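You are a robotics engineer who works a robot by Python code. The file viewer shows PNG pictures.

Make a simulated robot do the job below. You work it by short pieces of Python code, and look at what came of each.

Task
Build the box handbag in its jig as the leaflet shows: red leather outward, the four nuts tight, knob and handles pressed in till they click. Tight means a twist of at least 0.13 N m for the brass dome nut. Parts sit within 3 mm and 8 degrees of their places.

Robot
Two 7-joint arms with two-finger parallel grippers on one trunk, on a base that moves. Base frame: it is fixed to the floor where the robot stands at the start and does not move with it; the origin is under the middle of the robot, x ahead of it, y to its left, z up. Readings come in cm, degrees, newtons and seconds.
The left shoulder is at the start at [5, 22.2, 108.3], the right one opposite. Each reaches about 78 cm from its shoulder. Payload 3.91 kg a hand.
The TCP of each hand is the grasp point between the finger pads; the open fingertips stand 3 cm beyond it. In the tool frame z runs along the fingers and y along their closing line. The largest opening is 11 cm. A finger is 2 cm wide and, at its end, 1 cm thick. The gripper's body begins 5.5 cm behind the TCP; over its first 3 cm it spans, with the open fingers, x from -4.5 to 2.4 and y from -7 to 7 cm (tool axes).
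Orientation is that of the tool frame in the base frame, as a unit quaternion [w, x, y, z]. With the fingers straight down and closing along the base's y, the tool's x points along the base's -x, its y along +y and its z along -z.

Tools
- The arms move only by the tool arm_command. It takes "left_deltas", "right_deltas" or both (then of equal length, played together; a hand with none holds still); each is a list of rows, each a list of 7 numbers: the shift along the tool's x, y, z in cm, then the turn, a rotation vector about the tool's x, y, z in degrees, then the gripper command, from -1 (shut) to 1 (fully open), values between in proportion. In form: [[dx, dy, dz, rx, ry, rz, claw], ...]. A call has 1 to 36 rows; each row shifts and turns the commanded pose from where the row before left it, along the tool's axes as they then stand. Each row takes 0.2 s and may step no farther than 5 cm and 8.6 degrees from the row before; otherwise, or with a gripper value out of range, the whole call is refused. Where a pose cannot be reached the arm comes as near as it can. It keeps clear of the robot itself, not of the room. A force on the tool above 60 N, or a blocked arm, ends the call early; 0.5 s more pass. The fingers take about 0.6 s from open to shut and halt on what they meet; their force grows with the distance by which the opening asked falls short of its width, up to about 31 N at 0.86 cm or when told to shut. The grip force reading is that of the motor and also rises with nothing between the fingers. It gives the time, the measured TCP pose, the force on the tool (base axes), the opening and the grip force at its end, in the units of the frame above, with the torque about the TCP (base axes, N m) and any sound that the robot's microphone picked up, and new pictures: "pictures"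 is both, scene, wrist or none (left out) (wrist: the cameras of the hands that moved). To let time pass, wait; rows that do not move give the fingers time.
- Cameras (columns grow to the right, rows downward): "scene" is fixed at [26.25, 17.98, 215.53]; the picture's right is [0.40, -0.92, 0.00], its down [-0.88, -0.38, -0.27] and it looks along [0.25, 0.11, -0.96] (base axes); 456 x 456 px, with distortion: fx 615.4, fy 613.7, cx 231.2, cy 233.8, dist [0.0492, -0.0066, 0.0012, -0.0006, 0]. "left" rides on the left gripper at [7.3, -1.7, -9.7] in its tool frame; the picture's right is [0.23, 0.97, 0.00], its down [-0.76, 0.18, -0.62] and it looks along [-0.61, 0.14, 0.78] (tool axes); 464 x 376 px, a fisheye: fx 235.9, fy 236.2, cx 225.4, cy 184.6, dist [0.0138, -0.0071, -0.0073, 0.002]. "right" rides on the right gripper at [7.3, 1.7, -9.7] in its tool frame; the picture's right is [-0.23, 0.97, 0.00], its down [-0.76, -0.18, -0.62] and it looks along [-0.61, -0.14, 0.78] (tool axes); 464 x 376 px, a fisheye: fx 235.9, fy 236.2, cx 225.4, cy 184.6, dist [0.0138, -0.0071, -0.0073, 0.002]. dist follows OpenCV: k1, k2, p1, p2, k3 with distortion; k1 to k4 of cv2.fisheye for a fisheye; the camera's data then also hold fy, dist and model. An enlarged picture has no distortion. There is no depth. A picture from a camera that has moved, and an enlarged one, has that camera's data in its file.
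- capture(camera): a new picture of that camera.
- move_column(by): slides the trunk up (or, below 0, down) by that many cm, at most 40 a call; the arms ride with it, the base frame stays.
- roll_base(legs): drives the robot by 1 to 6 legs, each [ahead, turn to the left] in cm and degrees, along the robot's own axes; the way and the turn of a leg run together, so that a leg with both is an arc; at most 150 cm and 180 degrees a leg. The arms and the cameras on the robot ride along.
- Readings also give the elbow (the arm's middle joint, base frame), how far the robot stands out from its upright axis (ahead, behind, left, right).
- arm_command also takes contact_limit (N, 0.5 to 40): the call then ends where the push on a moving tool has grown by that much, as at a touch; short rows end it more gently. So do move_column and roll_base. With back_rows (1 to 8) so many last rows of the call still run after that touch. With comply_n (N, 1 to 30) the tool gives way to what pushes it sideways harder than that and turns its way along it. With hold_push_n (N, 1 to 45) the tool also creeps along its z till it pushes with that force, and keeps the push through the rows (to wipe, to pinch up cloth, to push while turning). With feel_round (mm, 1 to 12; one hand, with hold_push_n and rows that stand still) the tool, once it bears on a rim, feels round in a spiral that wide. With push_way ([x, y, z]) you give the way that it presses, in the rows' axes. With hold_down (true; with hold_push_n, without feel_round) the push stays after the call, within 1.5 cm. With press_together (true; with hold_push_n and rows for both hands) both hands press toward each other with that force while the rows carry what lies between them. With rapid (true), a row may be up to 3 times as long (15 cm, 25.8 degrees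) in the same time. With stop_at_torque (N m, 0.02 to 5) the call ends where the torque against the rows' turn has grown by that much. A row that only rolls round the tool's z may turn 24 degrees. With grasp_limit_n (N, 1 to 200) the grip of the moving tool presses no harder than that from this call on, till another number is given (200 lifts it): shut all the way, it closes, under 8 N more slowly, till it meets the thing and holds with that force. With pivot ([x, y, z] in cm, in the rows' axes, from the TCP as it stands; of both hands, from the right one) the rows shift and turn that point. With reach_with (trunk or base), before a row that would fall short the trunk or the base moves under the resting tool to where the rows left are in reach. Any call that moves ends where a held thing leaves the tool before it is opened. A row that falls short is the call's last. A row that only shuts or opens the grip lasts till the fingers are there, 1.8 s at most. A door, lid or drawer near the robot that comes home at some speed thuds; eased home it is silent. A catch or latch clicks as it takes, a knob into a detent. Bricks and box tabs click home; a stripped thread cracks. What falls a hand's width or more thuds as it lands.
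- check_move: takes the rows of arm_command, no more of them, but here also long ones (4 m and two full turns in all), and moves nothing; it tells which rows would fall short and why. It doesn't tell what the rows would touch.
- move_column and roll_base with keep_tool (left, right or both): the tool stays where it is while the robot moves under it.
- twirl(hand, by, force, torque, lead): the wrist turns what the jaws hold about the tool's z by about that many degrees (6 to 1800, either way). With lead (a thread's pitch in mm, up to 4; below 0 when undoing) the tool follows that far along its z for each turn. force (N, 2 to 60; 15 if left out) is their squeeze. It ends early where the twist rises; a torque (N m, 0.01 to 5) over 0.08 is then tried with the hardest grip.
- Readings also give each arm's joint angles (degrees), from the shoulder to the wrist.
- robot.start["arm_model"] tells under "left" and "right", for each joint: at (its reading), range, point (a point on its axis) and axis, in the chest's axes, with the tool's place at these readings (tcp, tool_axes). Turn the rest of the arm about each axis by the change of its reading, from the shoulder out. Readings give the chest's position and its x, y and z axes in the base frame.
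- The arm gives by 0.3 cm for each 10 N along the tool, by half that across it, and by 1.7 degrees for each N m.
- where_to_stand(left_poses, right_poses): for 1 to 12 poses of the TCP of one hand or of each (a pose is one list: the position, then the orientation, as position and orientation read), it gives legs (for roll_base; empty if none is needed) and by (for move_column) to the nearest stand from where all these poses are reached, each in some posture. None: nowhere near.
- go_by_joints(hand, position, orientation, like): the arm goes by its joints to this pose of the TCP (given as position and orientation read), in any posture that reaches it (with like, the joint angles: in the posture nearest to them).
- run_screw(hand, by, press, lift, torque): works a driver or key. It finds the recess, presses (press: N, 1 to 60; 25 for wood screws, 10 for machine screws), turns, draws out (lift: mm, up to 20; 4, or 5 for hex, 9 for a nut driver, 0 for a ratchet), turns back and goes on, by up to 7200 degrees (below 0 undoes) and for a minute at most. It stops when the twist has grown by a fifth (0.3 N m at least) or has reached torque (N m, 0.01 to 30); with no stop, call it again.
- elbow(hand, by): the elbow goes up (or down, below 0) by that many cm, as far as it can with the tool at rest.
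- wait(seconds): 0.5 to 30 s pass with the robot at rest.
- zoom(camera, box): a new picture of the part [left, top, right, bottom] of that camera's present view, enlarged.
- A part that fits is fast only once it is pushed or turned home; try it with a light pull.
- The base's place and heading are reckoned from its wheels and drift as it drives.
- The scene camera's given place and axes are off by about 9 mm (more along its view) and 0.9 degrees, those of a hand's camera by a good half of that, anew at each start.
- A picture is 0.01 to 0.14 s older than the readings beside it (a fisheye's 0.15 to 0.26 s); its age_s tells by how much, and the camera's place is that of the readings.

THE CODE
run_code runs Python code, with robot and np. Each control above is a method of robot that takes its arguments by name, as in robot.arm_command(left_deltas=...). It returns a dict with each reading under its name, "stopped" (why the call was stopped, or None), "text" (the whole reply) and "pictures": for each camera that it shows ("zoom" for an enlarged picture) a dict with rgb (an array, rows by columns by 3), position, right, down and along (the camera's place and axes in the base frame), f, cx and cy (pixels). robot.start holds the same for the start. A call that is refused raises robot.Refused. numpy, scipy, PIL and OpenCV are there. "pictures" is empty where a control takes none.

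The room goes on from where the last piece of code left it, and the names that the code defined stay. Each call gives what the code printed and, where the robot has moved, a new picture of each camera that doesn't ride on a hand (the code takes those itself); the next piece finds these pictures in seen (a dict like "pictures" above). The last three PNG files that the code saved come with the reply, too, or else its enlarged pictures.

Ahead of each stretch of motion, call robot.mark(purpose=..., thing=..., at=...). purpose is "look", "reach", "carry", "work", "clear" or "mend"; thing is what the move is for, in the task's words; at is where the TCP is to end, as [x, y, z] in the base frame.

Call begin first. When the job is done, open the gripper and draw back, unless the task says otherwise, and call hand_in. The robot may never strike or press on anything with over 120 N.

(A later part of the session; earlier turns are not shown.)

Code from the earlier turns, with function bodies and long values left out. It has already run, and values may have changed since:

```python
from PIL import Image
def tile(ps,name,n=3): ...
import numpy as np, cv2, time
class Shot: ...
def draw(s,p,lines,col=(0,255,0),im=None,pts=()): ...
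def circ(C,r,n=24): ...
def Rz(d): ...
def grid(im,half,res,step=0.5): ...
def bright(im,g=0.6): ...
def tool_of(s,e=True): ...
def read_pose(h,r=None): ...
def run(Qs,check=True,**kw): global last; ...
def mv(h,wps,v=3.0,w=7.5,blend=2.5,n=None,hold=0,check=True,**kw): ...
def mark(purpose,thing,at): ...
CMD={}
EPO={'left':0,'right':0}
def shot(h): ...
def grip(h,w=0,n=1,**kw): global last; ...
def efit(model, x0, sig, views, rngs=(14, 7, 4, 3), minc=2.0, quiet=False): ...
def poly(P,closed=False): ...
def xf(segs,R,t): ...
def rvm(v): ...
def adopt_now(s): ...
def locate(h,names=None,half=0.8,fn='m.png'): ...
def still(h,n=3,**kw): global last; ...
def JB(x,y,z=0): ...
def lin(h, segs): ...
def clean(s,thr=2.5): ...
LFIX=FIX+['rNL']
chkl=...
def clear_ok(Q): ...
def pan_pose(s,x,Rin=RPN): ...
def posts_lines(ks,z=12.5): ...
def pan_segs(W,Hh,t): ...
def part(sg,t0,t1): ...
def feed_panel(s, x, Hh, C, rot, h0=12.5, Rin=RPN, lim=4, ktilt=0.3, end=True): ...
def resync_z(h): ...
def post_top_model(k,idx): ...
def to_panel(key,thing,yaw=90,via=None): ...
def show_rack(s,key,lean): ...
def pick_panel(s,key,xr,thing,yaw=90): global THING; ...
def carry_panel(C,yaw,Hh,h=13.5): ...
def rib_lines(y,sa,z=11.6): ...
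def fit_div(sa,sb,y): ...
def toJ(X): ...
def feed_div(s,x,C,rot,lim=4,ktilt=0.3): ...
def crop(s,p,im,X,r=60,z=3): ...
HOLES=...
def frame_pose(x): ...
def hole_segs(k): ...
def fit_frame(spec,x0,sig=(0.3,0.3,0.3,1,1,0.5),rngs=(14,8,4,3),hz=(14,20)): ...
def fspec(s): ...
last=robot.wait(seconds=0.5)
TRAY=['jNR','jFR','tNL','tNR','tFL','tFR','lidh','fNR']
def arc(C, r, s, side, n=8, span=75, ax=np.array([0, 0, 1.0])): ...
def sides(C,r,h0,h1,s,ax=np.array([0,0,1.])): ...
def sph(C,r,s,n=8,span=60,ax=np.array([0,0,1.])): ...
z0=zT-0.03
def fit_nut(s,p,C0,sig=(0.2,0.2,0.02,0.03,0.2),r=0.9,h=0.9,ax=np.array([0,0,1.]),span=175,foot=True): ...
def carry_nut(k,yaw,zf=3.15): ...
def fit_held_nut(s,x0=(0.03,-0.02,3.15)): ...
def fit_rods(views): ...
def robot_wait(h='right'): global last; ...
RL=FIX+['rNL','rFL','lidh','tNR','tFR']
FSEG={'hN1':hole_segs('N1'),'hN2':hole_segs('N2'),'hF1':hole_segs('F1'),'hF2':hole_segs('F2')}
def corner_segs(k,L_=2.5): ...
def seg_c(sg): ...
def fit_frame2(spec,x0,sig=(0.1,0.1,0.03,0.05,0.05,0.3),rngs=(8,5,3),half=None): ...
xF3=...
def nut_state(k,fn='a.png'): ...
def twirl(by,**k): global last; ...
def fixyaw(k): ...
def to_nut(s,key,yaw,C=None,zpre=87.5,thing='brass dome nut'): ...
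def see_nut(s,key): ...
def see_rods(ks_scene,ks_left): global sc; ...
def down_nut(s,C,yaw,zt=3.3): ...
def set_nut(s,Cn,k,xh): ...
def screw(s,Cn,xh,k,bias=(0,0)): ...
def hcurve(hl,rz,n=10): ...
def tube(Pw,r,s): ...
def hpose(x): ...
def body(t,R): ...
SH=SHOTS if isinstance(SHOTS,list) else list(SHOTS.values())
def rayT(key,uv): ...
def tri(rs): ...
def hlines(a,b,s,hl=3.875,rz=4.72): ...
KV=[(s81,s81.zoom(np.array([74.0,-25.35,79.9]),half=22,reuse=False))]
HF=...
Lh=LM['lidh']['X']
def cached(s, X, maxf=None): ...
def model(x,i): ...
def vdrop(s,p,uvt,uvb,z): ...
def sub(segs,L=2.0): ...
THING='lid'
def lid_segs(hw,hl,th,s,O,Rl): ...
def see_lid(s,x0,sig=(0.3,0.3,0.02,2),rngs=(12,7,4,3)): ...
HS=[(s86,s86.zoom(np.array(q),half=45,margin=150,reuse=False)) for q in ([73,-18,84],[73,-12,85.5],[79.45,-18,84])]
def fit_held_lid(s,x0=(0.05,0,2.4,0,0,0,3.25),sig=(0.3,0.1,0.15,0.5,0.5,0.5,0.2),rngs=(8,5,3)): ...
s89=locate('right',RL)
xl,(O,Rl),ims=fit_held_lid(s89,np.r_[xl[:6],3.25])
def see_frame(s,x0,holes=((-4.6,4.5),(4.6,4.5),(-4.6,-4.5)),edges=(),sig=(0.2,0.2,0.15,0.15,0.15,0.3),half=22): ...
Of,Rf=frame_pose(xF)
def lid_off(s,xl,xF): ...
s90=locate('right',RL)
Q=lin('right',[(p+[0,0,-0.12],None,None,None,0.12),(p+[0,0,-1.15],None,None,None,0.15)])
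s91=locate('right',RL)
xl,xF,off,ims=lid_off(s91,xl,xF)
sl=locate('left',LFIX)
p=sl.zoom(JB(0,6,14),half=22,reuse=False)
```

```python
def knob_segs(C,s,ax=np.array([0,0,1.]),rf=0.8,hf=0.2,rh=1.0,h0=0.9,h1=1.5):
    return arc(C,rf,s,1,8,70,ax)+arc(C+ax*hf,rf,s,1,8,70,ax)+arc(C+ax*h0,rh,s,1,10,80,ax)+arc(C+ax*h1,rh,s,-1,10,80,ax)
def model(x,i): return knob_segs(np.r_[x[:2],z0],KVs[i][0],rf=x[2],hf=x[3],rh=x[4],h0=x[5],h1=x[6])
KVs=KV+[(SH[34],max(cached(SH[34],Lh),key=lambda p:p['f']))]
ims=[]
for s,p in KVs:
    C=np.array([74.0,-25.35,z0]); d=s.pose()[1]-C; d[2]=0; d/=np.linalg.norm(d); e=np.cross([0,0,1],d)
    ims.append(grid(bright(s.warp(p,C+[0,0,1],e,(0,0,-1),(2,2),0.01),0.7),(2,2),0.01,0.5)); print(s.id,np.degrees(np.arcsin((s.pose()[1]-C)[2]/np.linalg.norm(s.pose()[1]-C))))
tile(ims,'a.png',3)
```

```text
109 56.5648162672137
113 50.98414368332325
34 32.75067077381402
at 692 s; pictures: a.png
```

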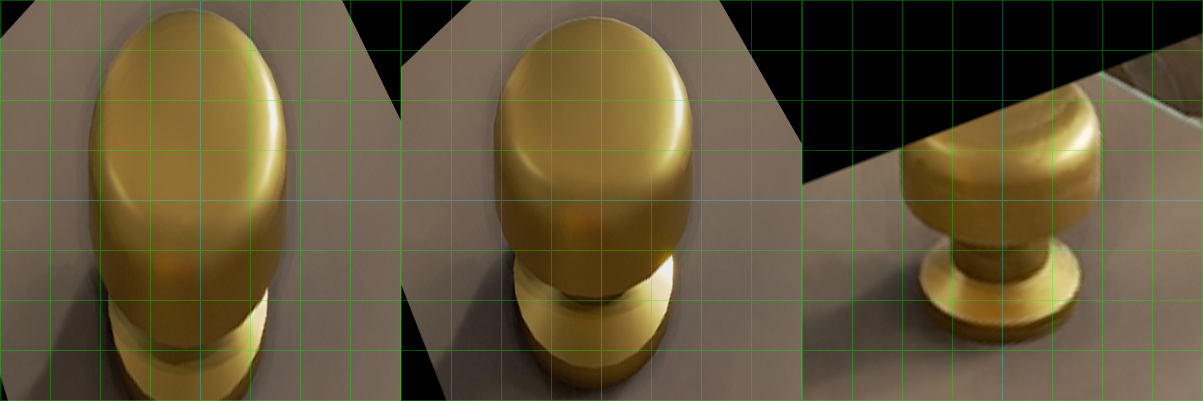

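```python
xk,ims=efit(model,[74.05,-25.4,0.8,0.2,1.0,1.07,1.65],[0.2,0.2,0.03,0.05,0.03,0.2,0.2],KVs,rngs=(14,8,4,3))
adopt_now(s91); p0=CMD['right']['p'].copy()
mark('clear','lid',p0+[0,0,4])
run({'right':lin('right',[(p0+[0,0,0.001],None,7.2,None,1),(p0+[0,0,0.05],None,7.9,None,1),(p0+[0,0,0.1],None,7.9,None,1)])},grasp_limit_n=200)
THING='knob'; G=np.r_[xk[:2],84.6]
mark('reach',THING,G)
mv('right',[(np.r_[p0[:2],101.5],None,7.9,(0,0,0)),(np.r_[G[:2]+[-1,3],99],-90,3.2),(G+[0,0,6],),(G,)],v=3.4,w=8.2,blend=4,hold=2)
s92=locate('right',[n for n in TRAY if n!='lidh']+['jNL','jFL','fNL']); clean(s92)
def see_knob(s,C,sig=(0.3,0.3,0.02)):
    p=s.zoom(np.array(C)+[0,0,1],half=28,reuse=False)
    return efit(lambda x,i:knob_segs(x[:3],s,rf=xk[2],hf=xk[3],rh=xk[4],h0=xk[5],h1=xk[6]),C,sig,[(s,p)],rngs=(14,8,4,3))
xc,im=see_knob(s92,np.r_[xk[:2],z0]); tile(ims[1:]+im+[bright(s92.p['rgb'],0.7)],'a.png',2)
```

```text
fit [ 74.135 -25.431   0.805   0.191   0.997   1.082   1.717] sd [0.007 0.012 0.01  0.01  0.007 0.018 0.019] n [31, 76, 47]
R t=693.6 p [62.46  7.55 96.39] yaw -90.0 tilt [ 0.1 -0.2] F [ 0.4 -0.1 -0.6] M [0.   0.01 0.02] w 7.9 gf 0.1 q [ 114   16 -100  111  -70   79    1] []
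R t=697.3 p [ 74.17 -25.48  84.38] yaw -89.7 tilt [-0.1  0.2] F [0.6 0.9 0.6] M [-0.01  0.01  0.  ] w 3.15 gf 0.0 q [ 100   61 -112   97  -87   76  -55] []
n 2 res [0.2 0.2]
shot 128 tool at [ 74.154 -25.549  84.391] yaw -89.69 tilt [-0.095  0.167] | minus cmd [ 0.019 -0.118 -0.209] 0.31 [-0.095  0.167]
fit [ 74.031 -25.4    78.973] sd [0.004 0.009 0.019] n [67]
at 697 s; pictures: scene, a.png
```

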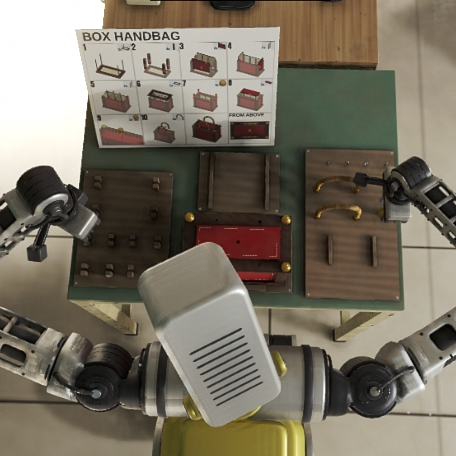

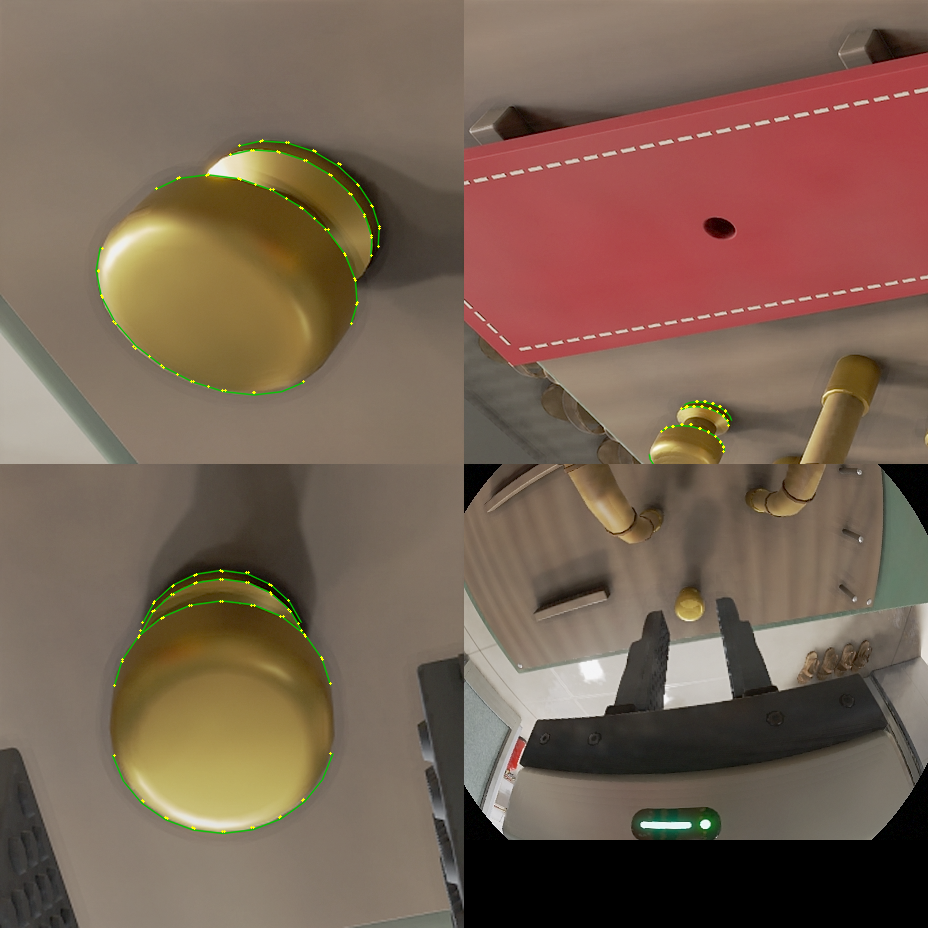

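```python
sc=Shot('scene'); scH=sc
HSC=[(sc,sc.zoom(np.array([a,-14.9,84.]),half=30,reuse=False)) for a in (79.45,73)]
LSC=[(sc,sc.zoom(JB(0,y,13.9),half=24,reuse=False)) for y in (5,-5)]
HS2=[(s92,s92.zoom(np.array(q),half=30,margin=200,reuse=False)) for q in ([73,-19.4,80],[79.45,-19.4,80])]
tile([cv2.resize(bright(v[1]['rgb'],0.7),(380,380)) for v in HSC+LSC],'b.png',4)
adopt_now(s92); G=np.r_[xc[:2],z0+3.2]
mark('reach',THING,G)
Q=lin('right',[(G+[0,0,1.2],None,3.1,0.3*CMD['right']['tilt'],0.5),(G,None,3.0,None,0.4)])
run({'right':np.r_[Q,Q[-1:],Q[-1:]]},contact_limit=4); assert not last['stopped']
s=shot('right'); x,im=see_knob(s,xc,sig=(0.3,0.3,0.15)); t,R=tool_of(s); print('knob foot in tool',R.T@(x-t)); Image.fromarray(im[0]).save('a.png')
```

```text
R t=699.1 p [ 73.85 -25.25  82.38] yaw -89.8 tilt [-0.1 -0.1] F [ 0.8 -0.2 -0.2] M [ 0.01 -0.03 -0.02] w 3.05 gf 0.2 q [  97   60 -113   98  -89   73  -54] []
fit [ 74.088 -25.503  78.988] sd [0.006 0.019 0.033] n [60]
knob foot in tool [-0.052 -0.015  3.456]
at 699 s; pictures: scene, b.png, a.png
```

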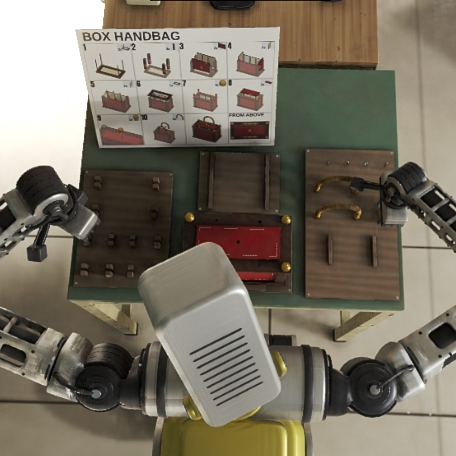

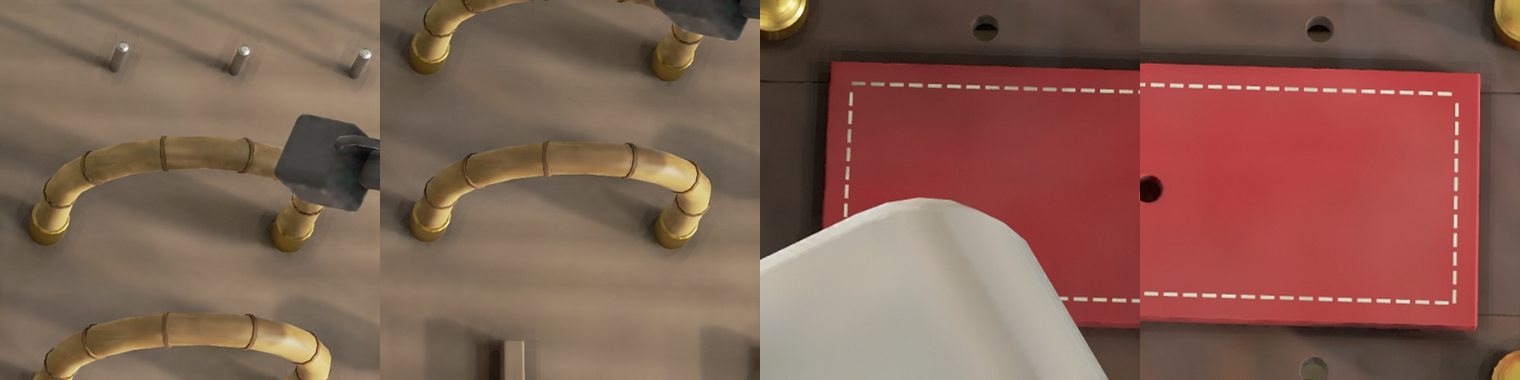

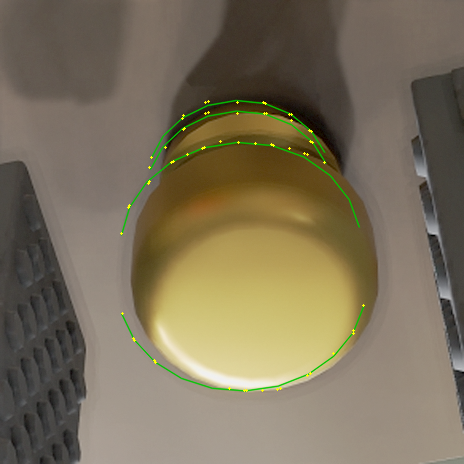

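```python
grip('right',0); assert 1.7<last['right_grip_width']<2.1
p0=CMD['right']['p'].copy(); HL=JB(-0.02,-0.12,13.89); tg=HL+[0,0,3.4+2.2]
mark('carry',THING,tg)
mv('right',[(p0+[0,0,15],),(np.r_[p0[:2]+[-2.5,7],101.8],None,None,(0,0,0)),(np.r_[tg[:2],101.8],-90),(tg,)],v=3.4,w=8,blend=4,hold=2)
s93=locate('right',[n for n in RL if n!='lidh']); clean(s93)
sl=locate('left',LFIX); clean(sl)
t,R=tool_of(s93)
p=sl.zoom(t+[0,0,-4.2],half=16,reuse=False); p2=s93.zoom(t+R@[0,0,3.5],half=36,reuse=False)
tile([bright(p['rgb'],0.6),bright(p2['rgb'],0.7),bright(s93.p['rgb'],0.7)],'a.png',3)
```

```text
R t=699.7 p [ 73.87 -25.23  82.37] yaw -89.8 tilt [-0.  -0.2] F [ 1.5  0.4 -1.1] M [-0.01 -0.03  0.01] w 1.81 gf 31.0 q [  97   60 -113   98  -89   73  -54] []
R t=703.6 p [62.86  7.7  99.69] yaw -90.3 tilt [ 0.2 -0.1] F [-0.6  0.2  0. ] M [0.01 0.01 0.01] w 1.81 gf 31.4 q [117  16 -98 108 -66  82  -1] []
n 2 res [0.3 0.3]
shot 131 tool at [62.869  7.656 99.558] yaw -90.23 tilt [ 0.131 -0.087] | minus cmd [ 0.412 -0.061  0.045] -0.23 [ 0.131 -0.087]
n 7 res [0.1 0.1 0.2 0.2 0.3 0.3 2.9]
shot 132 tool at [ 60.744  37.076 108.852] yaw -29.83 tilt [-0.246 -0.353] | minus cmd [-0.256  0.076 -0.148] 0.17 [-0.246 -0.353]
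at 704 s; pictures: scene, a.png
```

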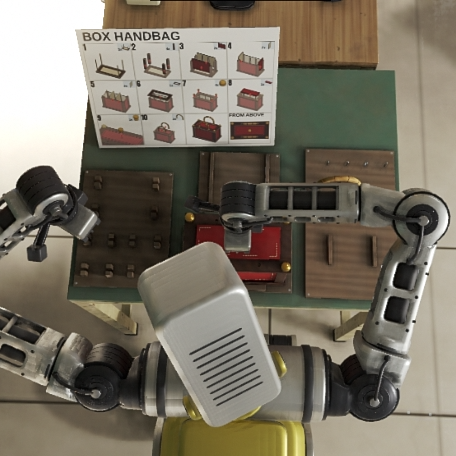

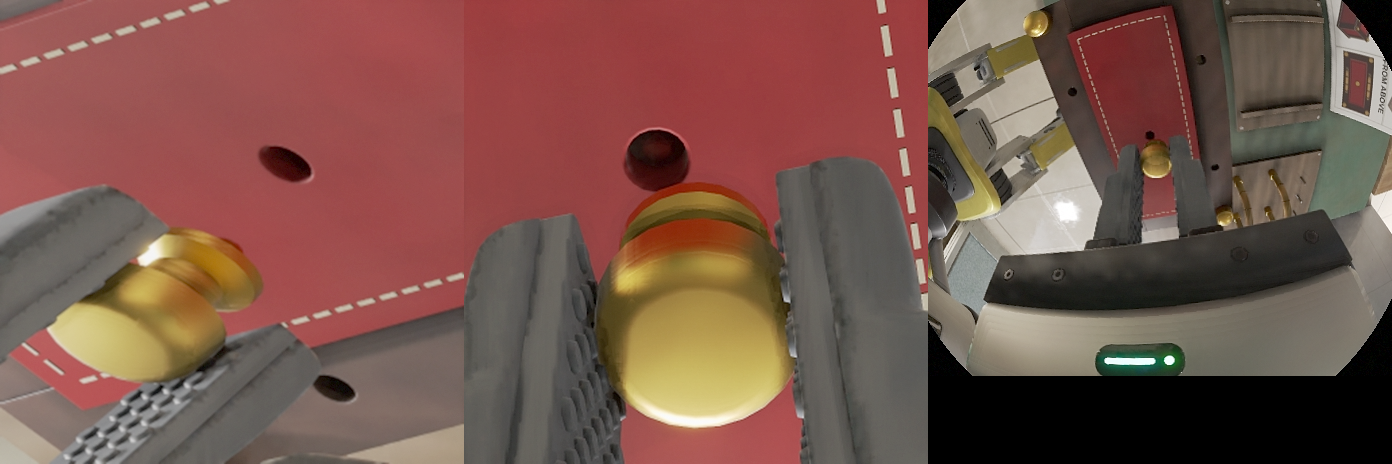

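```python
def knob_rel(s,sl,x0,h0,hole=True):
    # x: knob foot in the tool frame (3), tilt (2); hole in the table frame (3); shift of the left camera's view (3)
    t,R=tool_of(s); C0=t+R@np.array(x0[:3])
    vs=[(s,s.zoom(C0+[0,0,0.6],half=34,reuse=False)),(sl,sl.zoom(C0+[0,0,0.0],half=14,reuse=False))]
    def model(x,i):
        ss=vs[i][0]; C=t+R@x[:3]; ax=-R@rvm([x[3],x[4],0])[:,2]; H=x[5:8].copy()
        if i==1: C=C+x[8:11]; H=H+x[8:11]
        sg=arc(C,0.805,ss,1,8,55,ax)+arc(C+ax*0.19,0.805,ss,1,8,55,ax)+arc(C+ax*1.08,0.997,ss,1,8,50,ax)+arc(C+ax*1.717,0.997,ss,-1,8,45,ax)
        if hole: sg+=poly(circ(H,0.35,14))
        return sg
    return efit(model,np.r_[x0,h0,0,0,0],[0.2,0.1,0.15,1,2,0.2,0.2,0.1,0.15,0.15,0.15],vs,rngs=(14,8,4,3))
x,ims=knob_rel(s93,sl,[-0.05,0,3.42,0,0],HL); t,R=tool_of(s93); C=t+R@x[:3]; print('need',x[5:8]-C, toJ(x[5:8])); tile(ims,'a.png',2)
```

```text
fit [-0.135 -0.027  3.471  0.146  0.193 62.427  7.587 93.828 -0.02   0.177  0.188] sd [0.015 0.007 0.027 0.363 0.277 0.007 0.017 0.032 0.028 0.089 0.066] n [87, 86]
need [-0.42   0.057 -2.259] [[-0.051 -0.251 13.804]]
at 704 s; pictures: a.png
```

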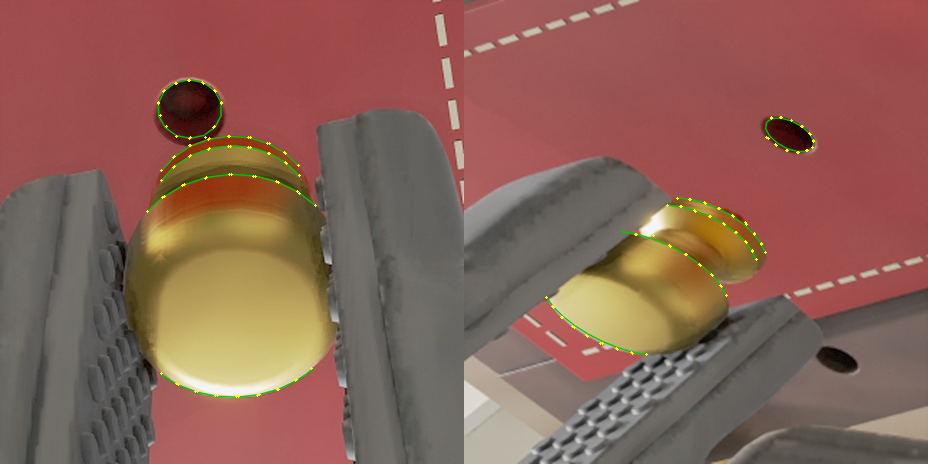

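```python
def see_lid2(s,x0,sig=(0.3,0.3,0.2,1)):
    O=np.array(x0[:3]); vs=[(s,s.zoom(O+np.array(q),half=hh,margin=150,reuse=False)) for q,hh in (([-2,6,0],42),([2,6,0],42),([0,-7.5,0],30))]
    hw,hl=3.39,8.56
    def model(x,i):
        sg=[((-hw,hl,0),(hw,hl,0))]+[((k*hw,2.6,0),(k*hw,hl,0)) for k in (-1,1)] if i<2 else [((-2,-hl,0),(1,-hl,0))]
        return xf(sub(sg,1.5),Rz(x[3]),x[:3])
    return efit(model,x0,sig,vs,rngs=(14,8,4,3))
xd,ims=see_lid2(s93,np.r_[HL,0]); print('need',xd[:3]-C); xkn=x.copy()
tile([cv2.resize(i,(340,340)) for i in ims],'a.png',3)
```

```text
fit [62.431  7.638 93.925  0.178] sd [0.008 0.002 0.007 0.065] n [60, 65, 18]
need [-0.416  0.108 -2.162]
at 704 s; pictures: a.png
```

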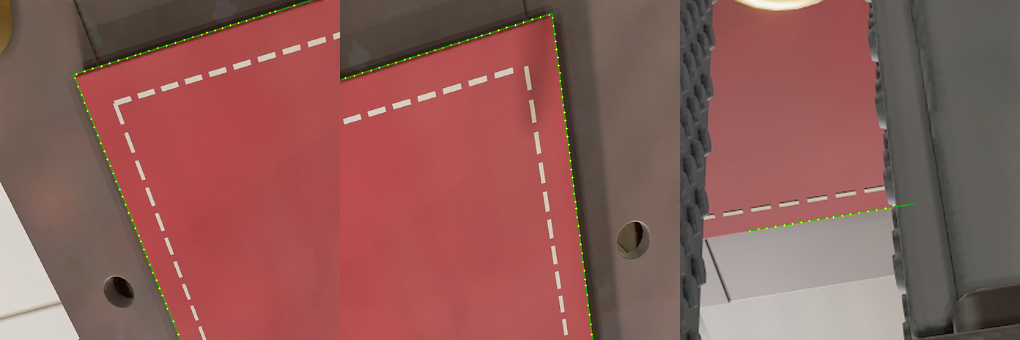

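```python
adopt_now(s93); p=CMD['right']['p']+np.array([-0.40,0.10,-2.16+0.85])
mark('carry',THING,p+[0,0,-0.85])
Q=lin('right',[(p,None,None,None,0.35)]); run({'right':np.r_[Q,Q[-1:],Q[-1:]]})
def knob_need(xkn,xd):
    s=locate('right',[n for n in RL if n!='lidh']); clean(s)
    x,ims=knob_rel(s,sl,xkn[:5],xd[:3],hole=False) if False else (xkn,[])
    t,R=tool_of(s); C=t+R@x[:3]; xd,im2=see_lid2(s,xd); need=xd[:3]-C; print('need',need)
    pl=shot('left'); a=pl.zoom(C+[0,0,0.2],half=12,reuse=False); b=s.zoom(C+[0,0,0.6],half=34,reuse=False)
    im=draw(s,b,[np.array(g) for g in knob_segs(C,s,rf=xk[2],hf=xk[3],rh=xk[4],h0=xk[5],h1=xk[6])],im=bright(b['rgb'],0.7))
    tile([bright(a['rgb'],0.6),im],'a.png',2)
    return s,xd,need
s94,xd,need=knob_need(xkn,xd)
```

```text
R t=704.9 p [62.08  7.85 98.4 ] yaw -90.3 tilt [ 0.1 -0.1] F [-0.4  0.6  0.5] M [0.01 0.01 0.01] w 1.81 gf 31.0 q [116  15 -99 110 -67  80   1] []
n 2 res [0.3 0.5]
shot 133 tool at [62.2    7.783 98.376] yaw -90.22 tilt [ 0.096 -0.102] | minus cmd [-0.269  0.026  0.127] 0.01 [-0.035 -0.014]
fit [62.458  7.626 93.907  0.182] sd [0.008 0.002 0.006 0.065] n [56, 63, 15]
need [ 0.28  -0.028 -0.998]
at 705 s; pictures: scene, a.png
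```

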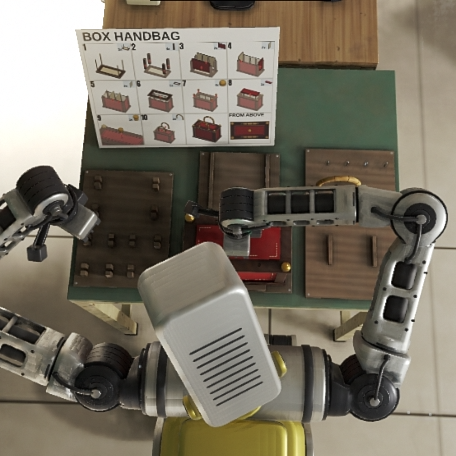

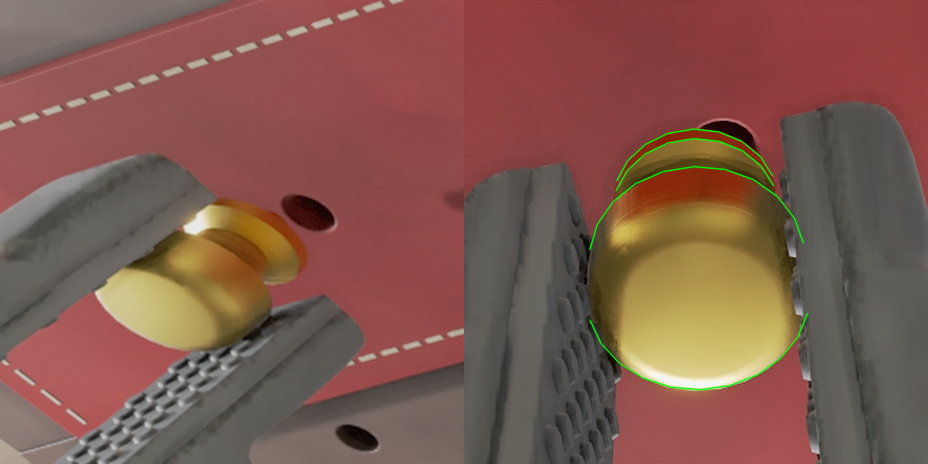

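```python
p=CMD['right']['p']+np.array([0.25,-0.03,-0.35])
Q=lin('right',[(p,None,None,None,0.15)]); run({'right':np.r_[Q,Q[-1:],Q[-1:]]})
s95,xd,need=knob_need(xkn,xd)
```

```text
R t=706.0 p [62.33  7.9  98.14] yaw -90.3 tilt [ 0.1 -0.1] F [-0.6  0.2 -0.3] M [0.04 0.01 0.03] w 1.81 gf 31.0 q [116  15 -99 109 -67  80   1] []
n 2 res [0.3 0.4]
shot 135 tool at [62.427  7.867 98.037] yaw -90.24 tilt [ 0.148 -0.071] | minus cmd [-0.292  0.14   0.139] -0.01 [0.017 0.017]
fit [62.465  7.613 93.92   0.176] sd [0.008 0.002 0.006 0.068] n [57, 58, 15]
need [ 0.062 -0.128 -0.646]
at 706 s; pictures: scene, a.png
```

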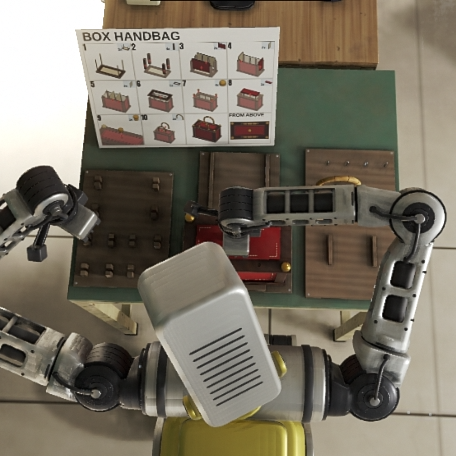

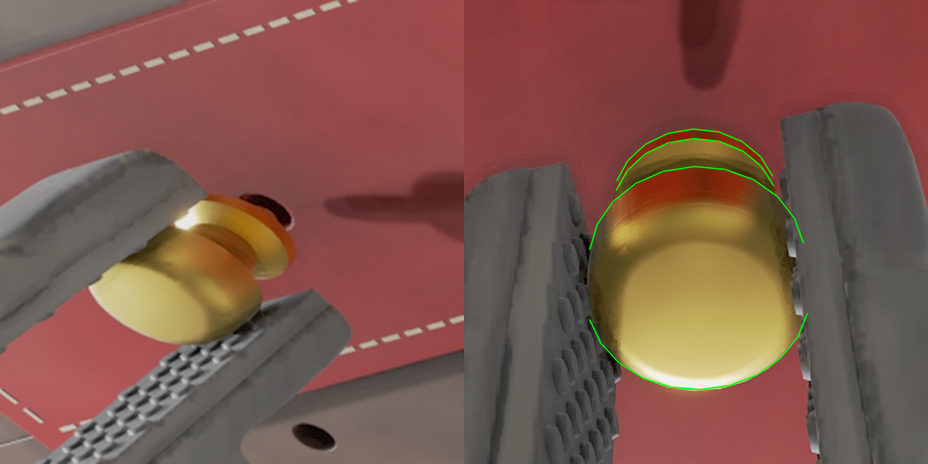

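```python
p=CMD['right']['p']+np.array([0.05,-0.09,0])
Q=lin('right',[(p+[0,0,-0.1],None,None,None,0.1),(p+[0,0,-0.9],None,None,None,0.12)])
run({'right':Q},contact_limit=4); EPO['right']+=1
robot_wait(); s96,xd,need=knob_need(xkn,xd)
```

```text
R t=708.8 p [62.35  7.77 97.36] yaw -90.3 tilt [ 0.1 -0.1] F [-0.1 -0.3  0.2] M [-0.03 -0.01 -0.02] w 1.81 gf 30.7 q [ 115   15 -100  110  -68   80    1] ['heard: snap', "stopped in row 9 (right hand): the force on the tool changed by as much as was asked; the commanded pose now lies on the row's line, as far along as t"]
R t=709.3 p [62.29  7.75 97.41] yaw -90.3 tilt [ 0.1 -0.1] F [-0.7 -1.3 -0.8] M [-0.03  0.01 -0.02] w 1.81 gf 30.8 q [ 115   15 -100  110  -68   80    1] []
n 2 res [0.2 0.4]
shot 137 tool at [62.445  7.753 97.315] yaw -90.25 tilt [ 0.065 -0.05 ] | minus cmd [-0.325  0.116  0.316] -0.02 [-0.067  0.038]
fit [62.435  7.725 93.959  0.176] sd [0.008 0.003 0.005 0.073] n [50, 51, 17]
need [0.015 0.103 0.115]
at 709 s; pictures: scene, a.png
```

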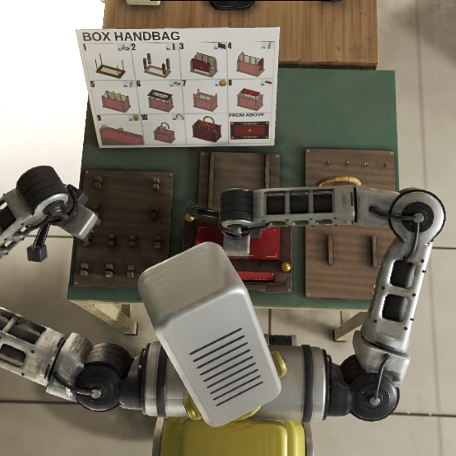

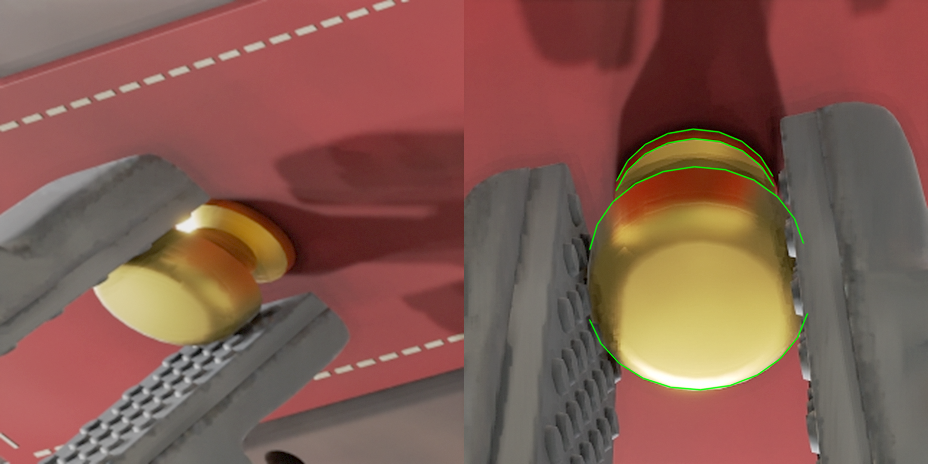

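```python
adopt_now(s96); p=CMD['right']['p'].copy()
mark('work',THING,p)
still('right',3,hold_push_n=10)
zpress=read_pose('right')[0][2]
run({'right':lin('right',[(p+[0,0,0.55],None,None,None,0.2)])}); robot_wait()
s97,xd2,need=knob_need(xkn,xd+[0,0,0.25,0])
```

```text
R t=710.0 p [62.28  7.77 97.41] yaw -90.4 tilt [ 0.2 -0.1] F [ 0.4 -2.4 12.4] M [-0.03  0.04 -0.01] w 1.81 gf 31.0 q [ 115   15 -100  110  -68   80    1] []
R t=710.8 p [62.3   7.77 97.41] yaw -90.3 tilt [ 0.1 -0.1] F [ 0.4 -1.   0.6] M [ 0.   -0.04 -0.05] w 1.81 gf 30.9 q [ 115   15 -100  110  -68   80    1] []
R t=711.3 p [62.29  7.76 97.41] yaw -90.3 tilt [ 0.2 -0.1] F [0.4 0.1 0. ] M [ 0.02 -0.03 -0.04] w 1.81 gf 31.1 q [ 115   15 -100  110  -68   80    1] []
n 2 res [0.2 0.3]
shot 139 tool at [62.45   7.795 97.307] yaw -90.25 tilt [ 0.184 -0.076] | minus cmd [ 0.005  0.043 -0.558] -0.00 [ 0.12  -0.026]
fit [62.442  7.774 93.952  0.162] sd [0.008 0.003 0.005 0.072] n [51, 52, 17]
need [0.016 0.103 0.116]
at 711 s; pictures: scene, a.png
```

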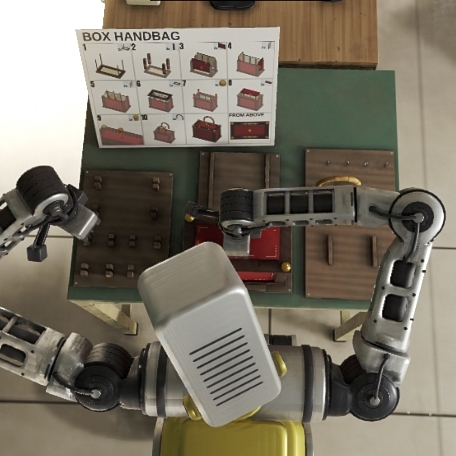

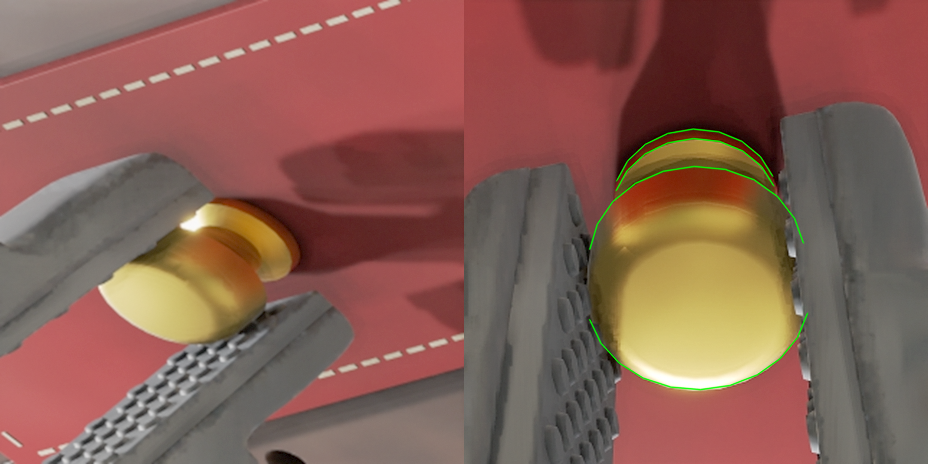

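```python
adopt_now(s97); p=CMD['right']['p'].copy()
Q=lin('right',[(p+[0,0,0.32],None,None,None,0.16)]); run({'right':np.r_[Q,Q[-1:],Q[-1:]]})
s98,xd2,need=knob_need(xkn,xd2+[0,0,0.25,0])
```

```text
R t=712.2 p [62.33  7.83 97.54] yaw -90.3 tilt [ 0.1 -0.1] F [-0.3 -0.2 -0.8] M [-0.04 -0.03 -0.01] w 1.81 gf 31.4 q [115  15 -99 110 -68  80   1] []
n 2 res [0.3 0.3]
shot 141 tool at [62.431  7.803 97.586] yaw -90.23 tilt [ 0.109 -0.05 ] | minus cmd [-0.019  0.008 -0.04 ] 0.02 [-0.075  0.026]
fit [62.425  7.775 94.238  0.361] sd [0.008 0.003 0.005 0.068] n [55, 56, 17]
need [0.02  0.1   0.123]
at 712 s; pictures: scene, a.png
```

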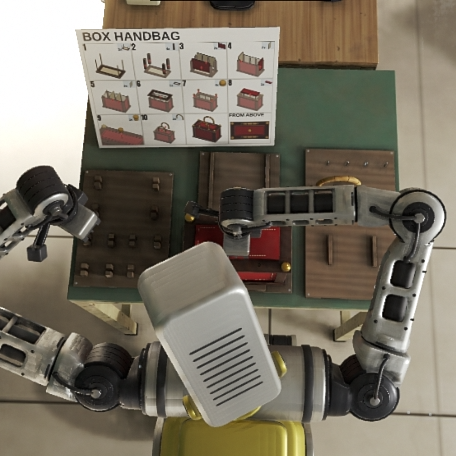

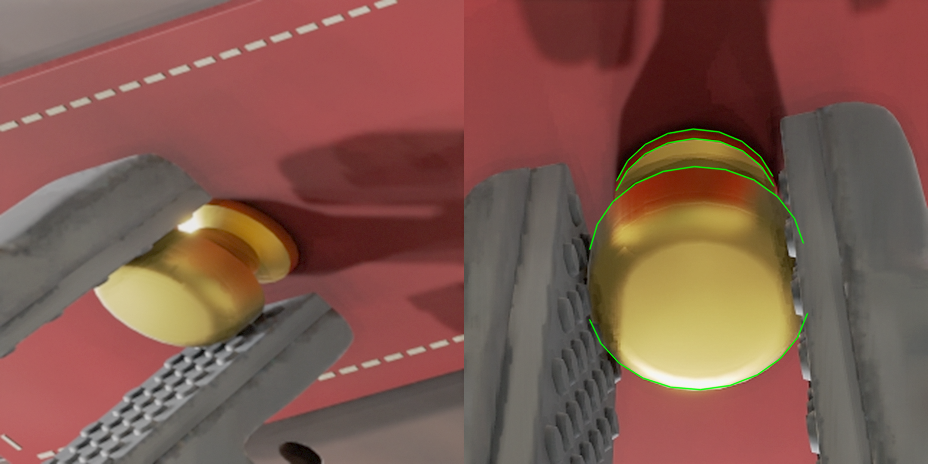

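```python
adopt_now(s98); p=CMD['right']['p'].copy()
mark('carry','lid',p+[0,0,-0.3])
run({'right':lin('right',[(p+[0.02,0,-0.55],None,None,None,0.14)])},contact_limit=3); EPO['right']+=1
robot_wait(); s99,xd2,need=knob_need(xkn,xd2-[0,0,0.28,0])
def hsegs(O,Rh,s,g,parts='tf',feet=(1,-1)):
    hl,rz,r,rf,hf=g; out=[]
    if 't' in parts:
        t=np.linspace(0,np.pi,11); P=np.r_[[[0,4.5,hf+0.3]],np.c_[0*t,4.5*np.cos(t),hl+rz*np.sin(t)],[[0,-4.5,hf+0.3]]]
        out+=tube(O+P@Rh.T,r,s)
    if 'f' in parts:
        for k in feet:
            C=O+Rh@[0,4.5*k,0]; ax=Rh[:,2]
            out+=arc(C,rf,s,1,8,80,ax)+arc(C+ax*hf,rf,s,1,8,80,ax)
    return out
v2=HF+[HS[0],HS[1],HS2[0],HSC[1]]
def model(x,i): return hsegs(np.r_[x[:2],z0],rvm([0,x[2],x[3]]),v2[i][0],x[4:9])
x2,ims=efit(model,[72.98,-14.88,0,0.1,3.875,4.72,0.575,0.7,1.15],[0.1,0.1,1,1,0.3,0.3,0.03,0.05,0.2],v2,rngs=(12,8,4,3))
tile([cv2.resize(i,(360,360)) for i in ims],'a.png',3)
```

```text
R t=713.8 p [62.37  7.68 97.32] yaw -90.3 tilt [ 0.1 -0.1] F [ 0.4 -0.4  0.5] M [ 0.01 -0.03  0.  ] w 1.81 gf 30.9 q [ 115   15 -100  110  -68   80    1] ["stopped in row 4 (right hand): the force on the tool changed by as much as was asked; the commanded pose now lies on the row's line, as far along as t"]
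R t=714.3 p [62.37  7.68 97.32] yaw -90.3 tilt [ 0.2 -0.1] F [ 0.4 -0.3  0.2] M [ 0.04 -0.01  0.01] w 1.81 gf 31.5 q [ 115   15 -100  110  -68   80    1] []
n 2 res [0.1 0.2]
shot 143 tool at [62.447  7.711 97.327] yaw -90.25 tilt [ 0.163 -0.109] | minus cmd [-0.004 -0.092  0.29 ] -0.01 [ 0.053 -0.06 ]
fit [62.443  7.689 93.97   0.362] sd [0.007 0.002 0.005 0.063] n [58, 58, 16]
need [0.017 0.103 0.114]
fit [ 73.024 -14.862  -0.349   0.166   3.971   4.616   0.571   0.665   1.392] sd [0.003 0.002 0.033 0.026 0.014 0.018 0.001 0.003 0.015] n [74, 42, 112, 82, 76, 127]
at 714 s; pictures: scene, a.png
```

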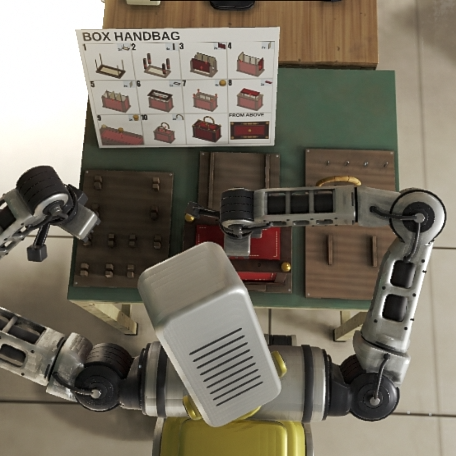

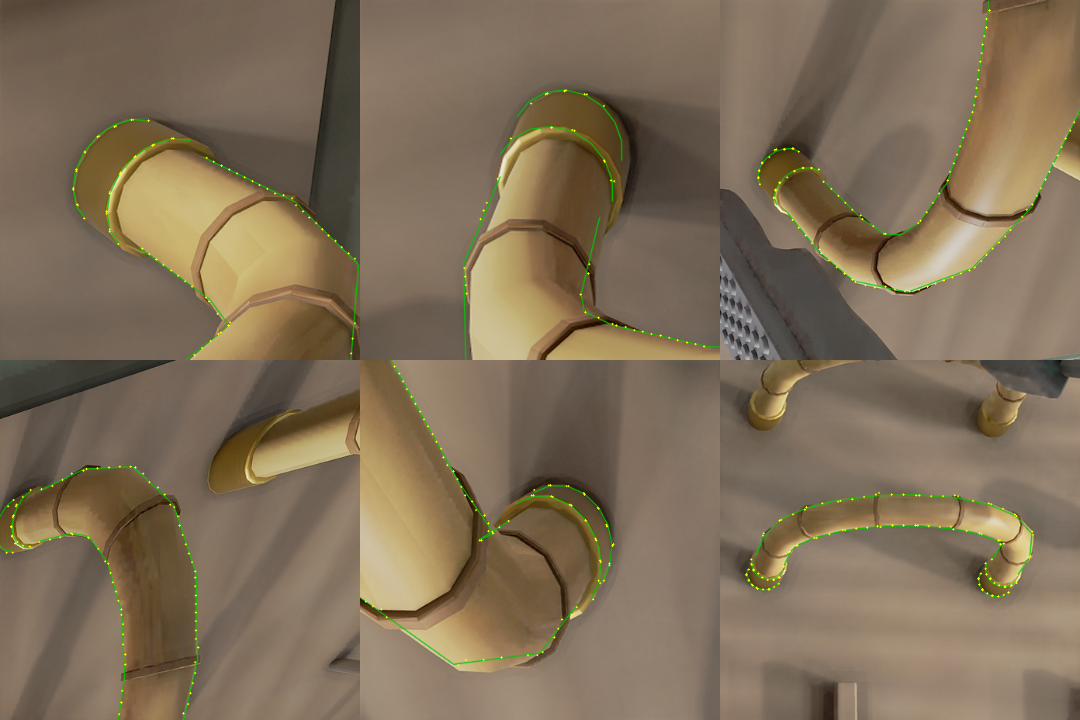

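```python
HG=x2[4:9].copy()
adopt_now(s99); p0=CMD['right']['p'].copy()
mark('clear','knob',p0+[0,0,3])
run({'right':lin('right',[(p0+[0,0,0.001],None,2.7,None,1),(p0+[0,0,0.1],None,3.0,None,1)])})
THING='bamboo handle'; G=np.r_[x2[:2],92.3]
mark('reach',THING,G)
mv('right',[(np.r_[p0[:2],102],None,3.0,(0,0,0)),(np.r_[G[:2]+[-1.2,2.6],100],-90+x2[3],3.0),(G+[0,0,3],),(G,)],v=3.4,w=8.2,blend=3.5,hold=2)
NR_=[n for n in TRAY if n!='lidh']+['jNL','jFL','fNL']
s100=locate('right',NR_); clean(s100)
def see_handle(s,x0,sig=(0.2,0.2,0.05,0.5,0.5),extra=()):
    O=np.array(x0[:3]); vs=[(s,s.zoom(O+[0,4.0,3],half=50,margin=170,reuse=False)),(s,s.zoom(O+[0,-0.5,7],half=52,margin=170,reuse=False))]+list(extra)
    return efit(lambda x,i:hsegs(x[:3],rvm([0,x[3],x[4]]),vs[i][0],HG,feet=(1,) if i<2 else (1,-1)),x0,sig,vs,rngs=(14,8,4,3))
xh2,ims=see_handle(s100,np.r_[x2[:2],z0,x2[2:4]]); tile(ims+[bright(s100.p['rgb'],0.7)],'a.png',3)
```

```text
R t=715.5 p [62.38  7.68 97.28] yaw -90.3 tilt [ 0.1 -0.1] F [ 0.4 -1.   0.2] M [ 0.04  0.01 -0.02] w 3.02 gf 0.2 q [115  15 -99 110 -68  80   1] []
R t=718.4 p [ 73.08 -14.94  92.23] yaw -90.0 tilt [-0.2  0. ] F [-0.3  0.4  0.5] M [-0.02  0.03  0.  ] w 3.02 gf 0.0 q [ 107   50 -107  105  -81   84  -38] []
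n 5 res [0.1 0.3 0.3 0.6 0.7]
shot 145 tool at [ 73.156 -15.04   92.237] yaw -89.86 tilt [-0.205 -0.004] | minus cmd [ 0.132 -0.178 -0.063] -0.03 [-0.205 -0.004]
fit [ 73.063 -14.852  78.997  -0.177   0.236] sd [0.014 0.012 0.032 0.103 0.096] n [69, 76]
at 718 s; pictures: scene, a.png
```

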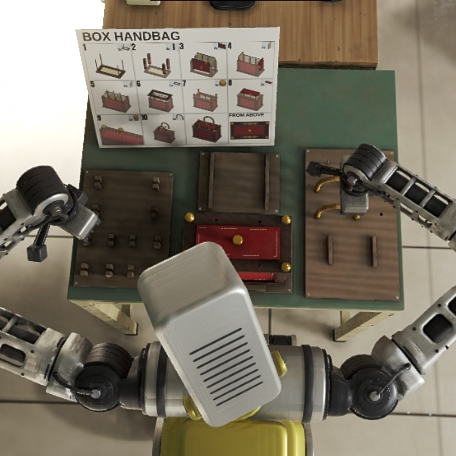

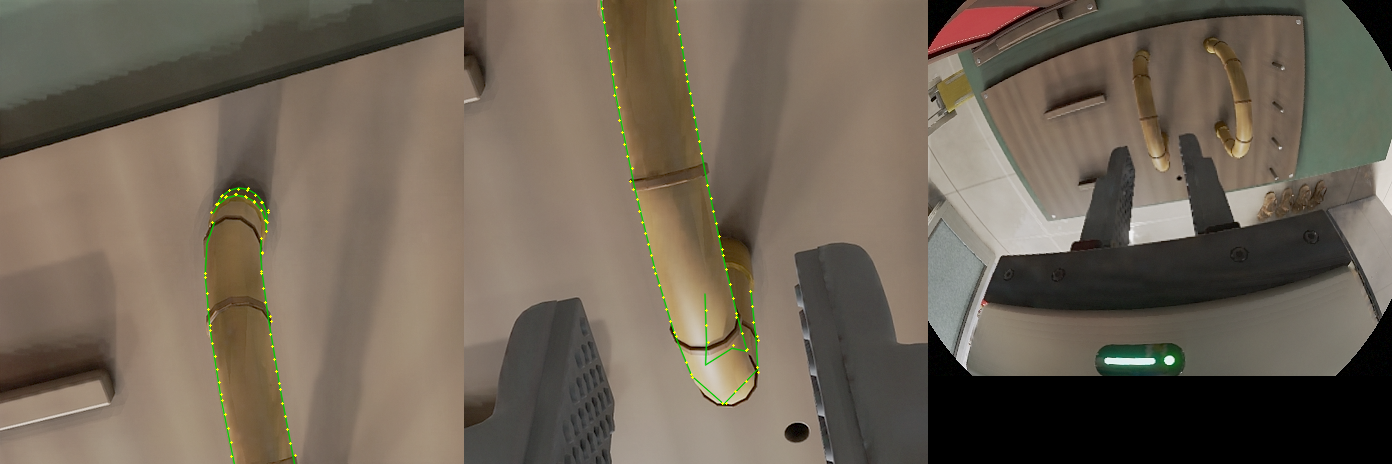

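```python
v1=[(s100,s100.zoom(np.array([79.45,-14.9,83.5]),half=66,margin=170,reuse=False)),HS2[1],HSC[1]]
xh1,ims=efit(lambda x,i:hsegs(np.r_[x[:2],z0],rvm([0,x[2],x[3]]),v1[i][0],HG,parts='tf' if i<2 else 'f'),[79.45,-14.9,0,0.1],[0.2,0.2,1,1],v1,rngs=(14,8,4,3))
def down_handle(s,xh):
    t,R=tool_of(s); c=CMD['right']; err=t-c['p']; ap=xh[:3]+rvm([0,xh[3],xh[4]])@[0,0,8.59]
    G=ap+[0,0,1.2]-0.5*err*[1,1,0]
    mark('reach',THING,G)
    Q=lin('right',[(G+[0,0,2.0],-90+xh[4],2.8,None,0.7),(G,None,2.4,None,0.5)])
    run({'right':np.r_[Q,Q[-1:],Q[-1:]]},contact_limit=4); assert not last['stopped']
    s=locate('right',NR_); clean(s); x,ims=see_handle(s,xh); t,R=tool_of(s); ap=x[:3]+rvm([0,x[3],x[4]])@[0,0,8.59]; print('apex in tool',R.T@(ap-t)); tile(ims+[bright(s.p['rgb'],0.7)],'a.png',3)
    return s,x
s101,xh2=down_handle(s100,xh2)
```

```text
fit [ 79.503 -14.84   -0.064  -0.109] sd [0.006 0.004 0.057 0.056] n [131, 64, 64]
R t=720.5 p [ 72.86 -14.67  88.76] yaw -89.7 tilt [-0.1  0.1] F [ 0.3 -0.   0.2] M [-0.04 -0.01  0.01] w 2.43 gf 0.2 q [ 103   50 -108  105  -84   80  -36] []
n 5 res [0.1 0.2 0.3 0.3 1. ]
shot 146 tool at [ 72.947 -14.671  88.73 ] yaw -89.72 tilt [-0.163  0.04 ] | minus cmd [-0.024  0.091 -0.057] 0.05 [-0.163  0.04 ]
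fit [ 73.05  -14.856  78.977   0.016   0.202] sd [0.009 0.01  0.028 0.073 0.063] n [66, 86]
apex in tool [-0.182  0.105  1.164]
at 721 s; pictures: scene, a.png
```

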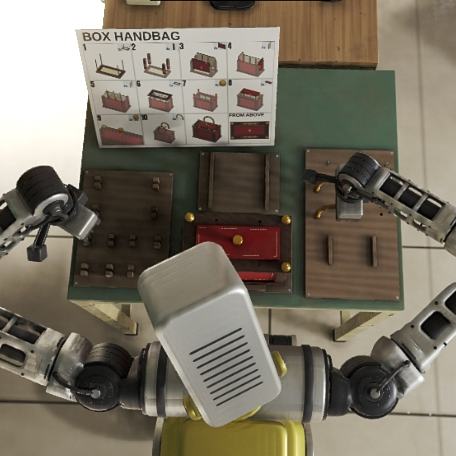

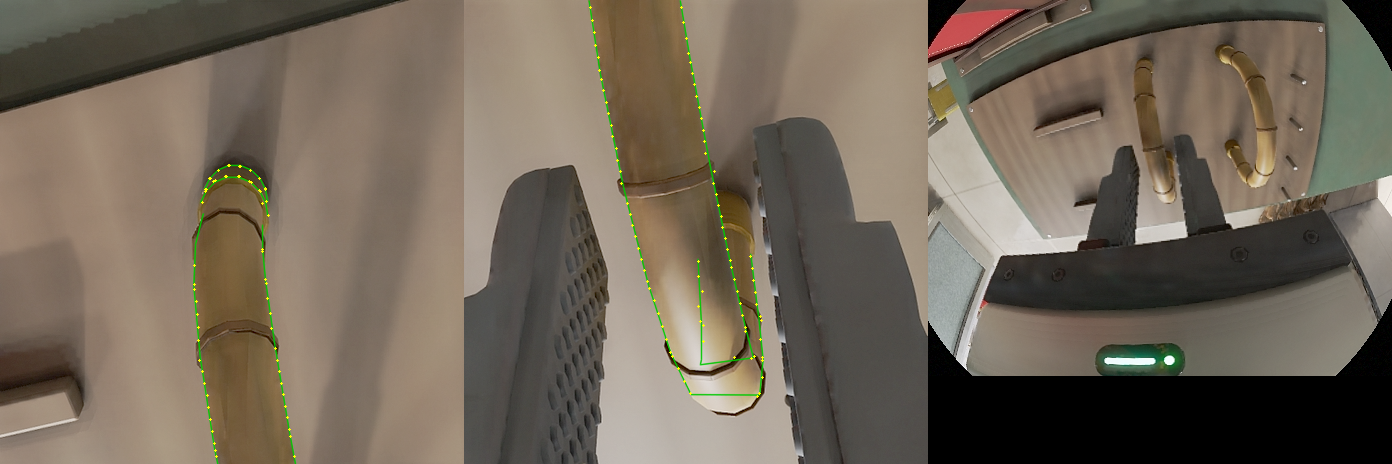

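```python
def carry_handle(side):
    p0=CMD['right']['p'].copy(); Of,Rf=frame_pose(xF3); tg=Of+Rf@[4.6*side,0,0]+[0,0.1,9.76+1.7]; d=(tg-p0)[:2]; d/=np.linalg.norm(d)
    mark('carry',THING,tg)
    mv('right',[(p0+[0,0,14],),(np.r_[p0[:2]+5*d,107.2],None,None,(0,0,0)),(np.r_[tg[:2],107.2],-90),(tg,)],v=3.2,w=8,blend=3.5,hold=2)
print(chkl('right',[((73,-14.8,103),-90),((70,-10,107.2),-90),((57.87,7.8,107.2),-90),((57.87,7.8,102.5),-90),((57.87,7.8,108),-90),((79.5,-14.8,103),-90),((79.5,-14.8,88.7),-90),((79.5,-14.8,107),-90),((67.1,7.8,107),-90),((67.1,7.8,102.5),-90)]))
grip('right',0); assert 0.7<last['right_grip_width']<1.3
carry_handle(-1)
RB=[n for n in RL if n!='lidh']
s102=locate('right',RB); clean(s102); sl=locate('left',LFIX); clean(sl); sc=Shot('scene')
t,R=tool_of(s102); F0=t+R@[-0.18,0,9.76]
tile([bright(sl.zoom(F0+[0,0,1],half=42,reuse=False)['rgb'],0.6),bright(s102.p['rgb'],0.7),bright(sc.zoom(F0,half=30,reuse=False)['rgb'],0.7)],'a.png',3)
```

```text
every row is in reach
R t=721.1 p [ 72.86 -14.67  88.75] yaw -89.7 tilt [-0.1  0.1] F [ 0.3  0.4 -0.7] M [ 0.01 -0.01  0.  ] w 1.06 gf 31.1 q [ 103   50 -108  105  -84   80  -36] []
R t=724.8 p [ 57.79   8.14 104.64] yaw -89.8 tilt [-0.1 -0.1] F [ 0.4  0.6 -0.4] M [-0.04 -0.01  0.03] w 1.06 gf 30.9 q [125  15 -93 112 -56  84   4] []
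n 1 res [0.1]
shot 147 tool at [ 57.86    8.069 104.646] yaw -89.80 tilt [-0.14   0.063] | minus cmd [-0.011  0.198 -0.119] 0.20 [-0.14   0.063]
n 7 res [0.1 0.1 0.2 0.2 0.2 0.4 2.7]
shot 148 tool at [ 60.743  37.067 108.84 ] yaw -29.85 tilt [-0.238 -0.355] | minus cmd [-0.257  0.067 -0.16 ] 0.15 [-0.238 -0.355]
at 725 s; pictures: scene, a.png
```

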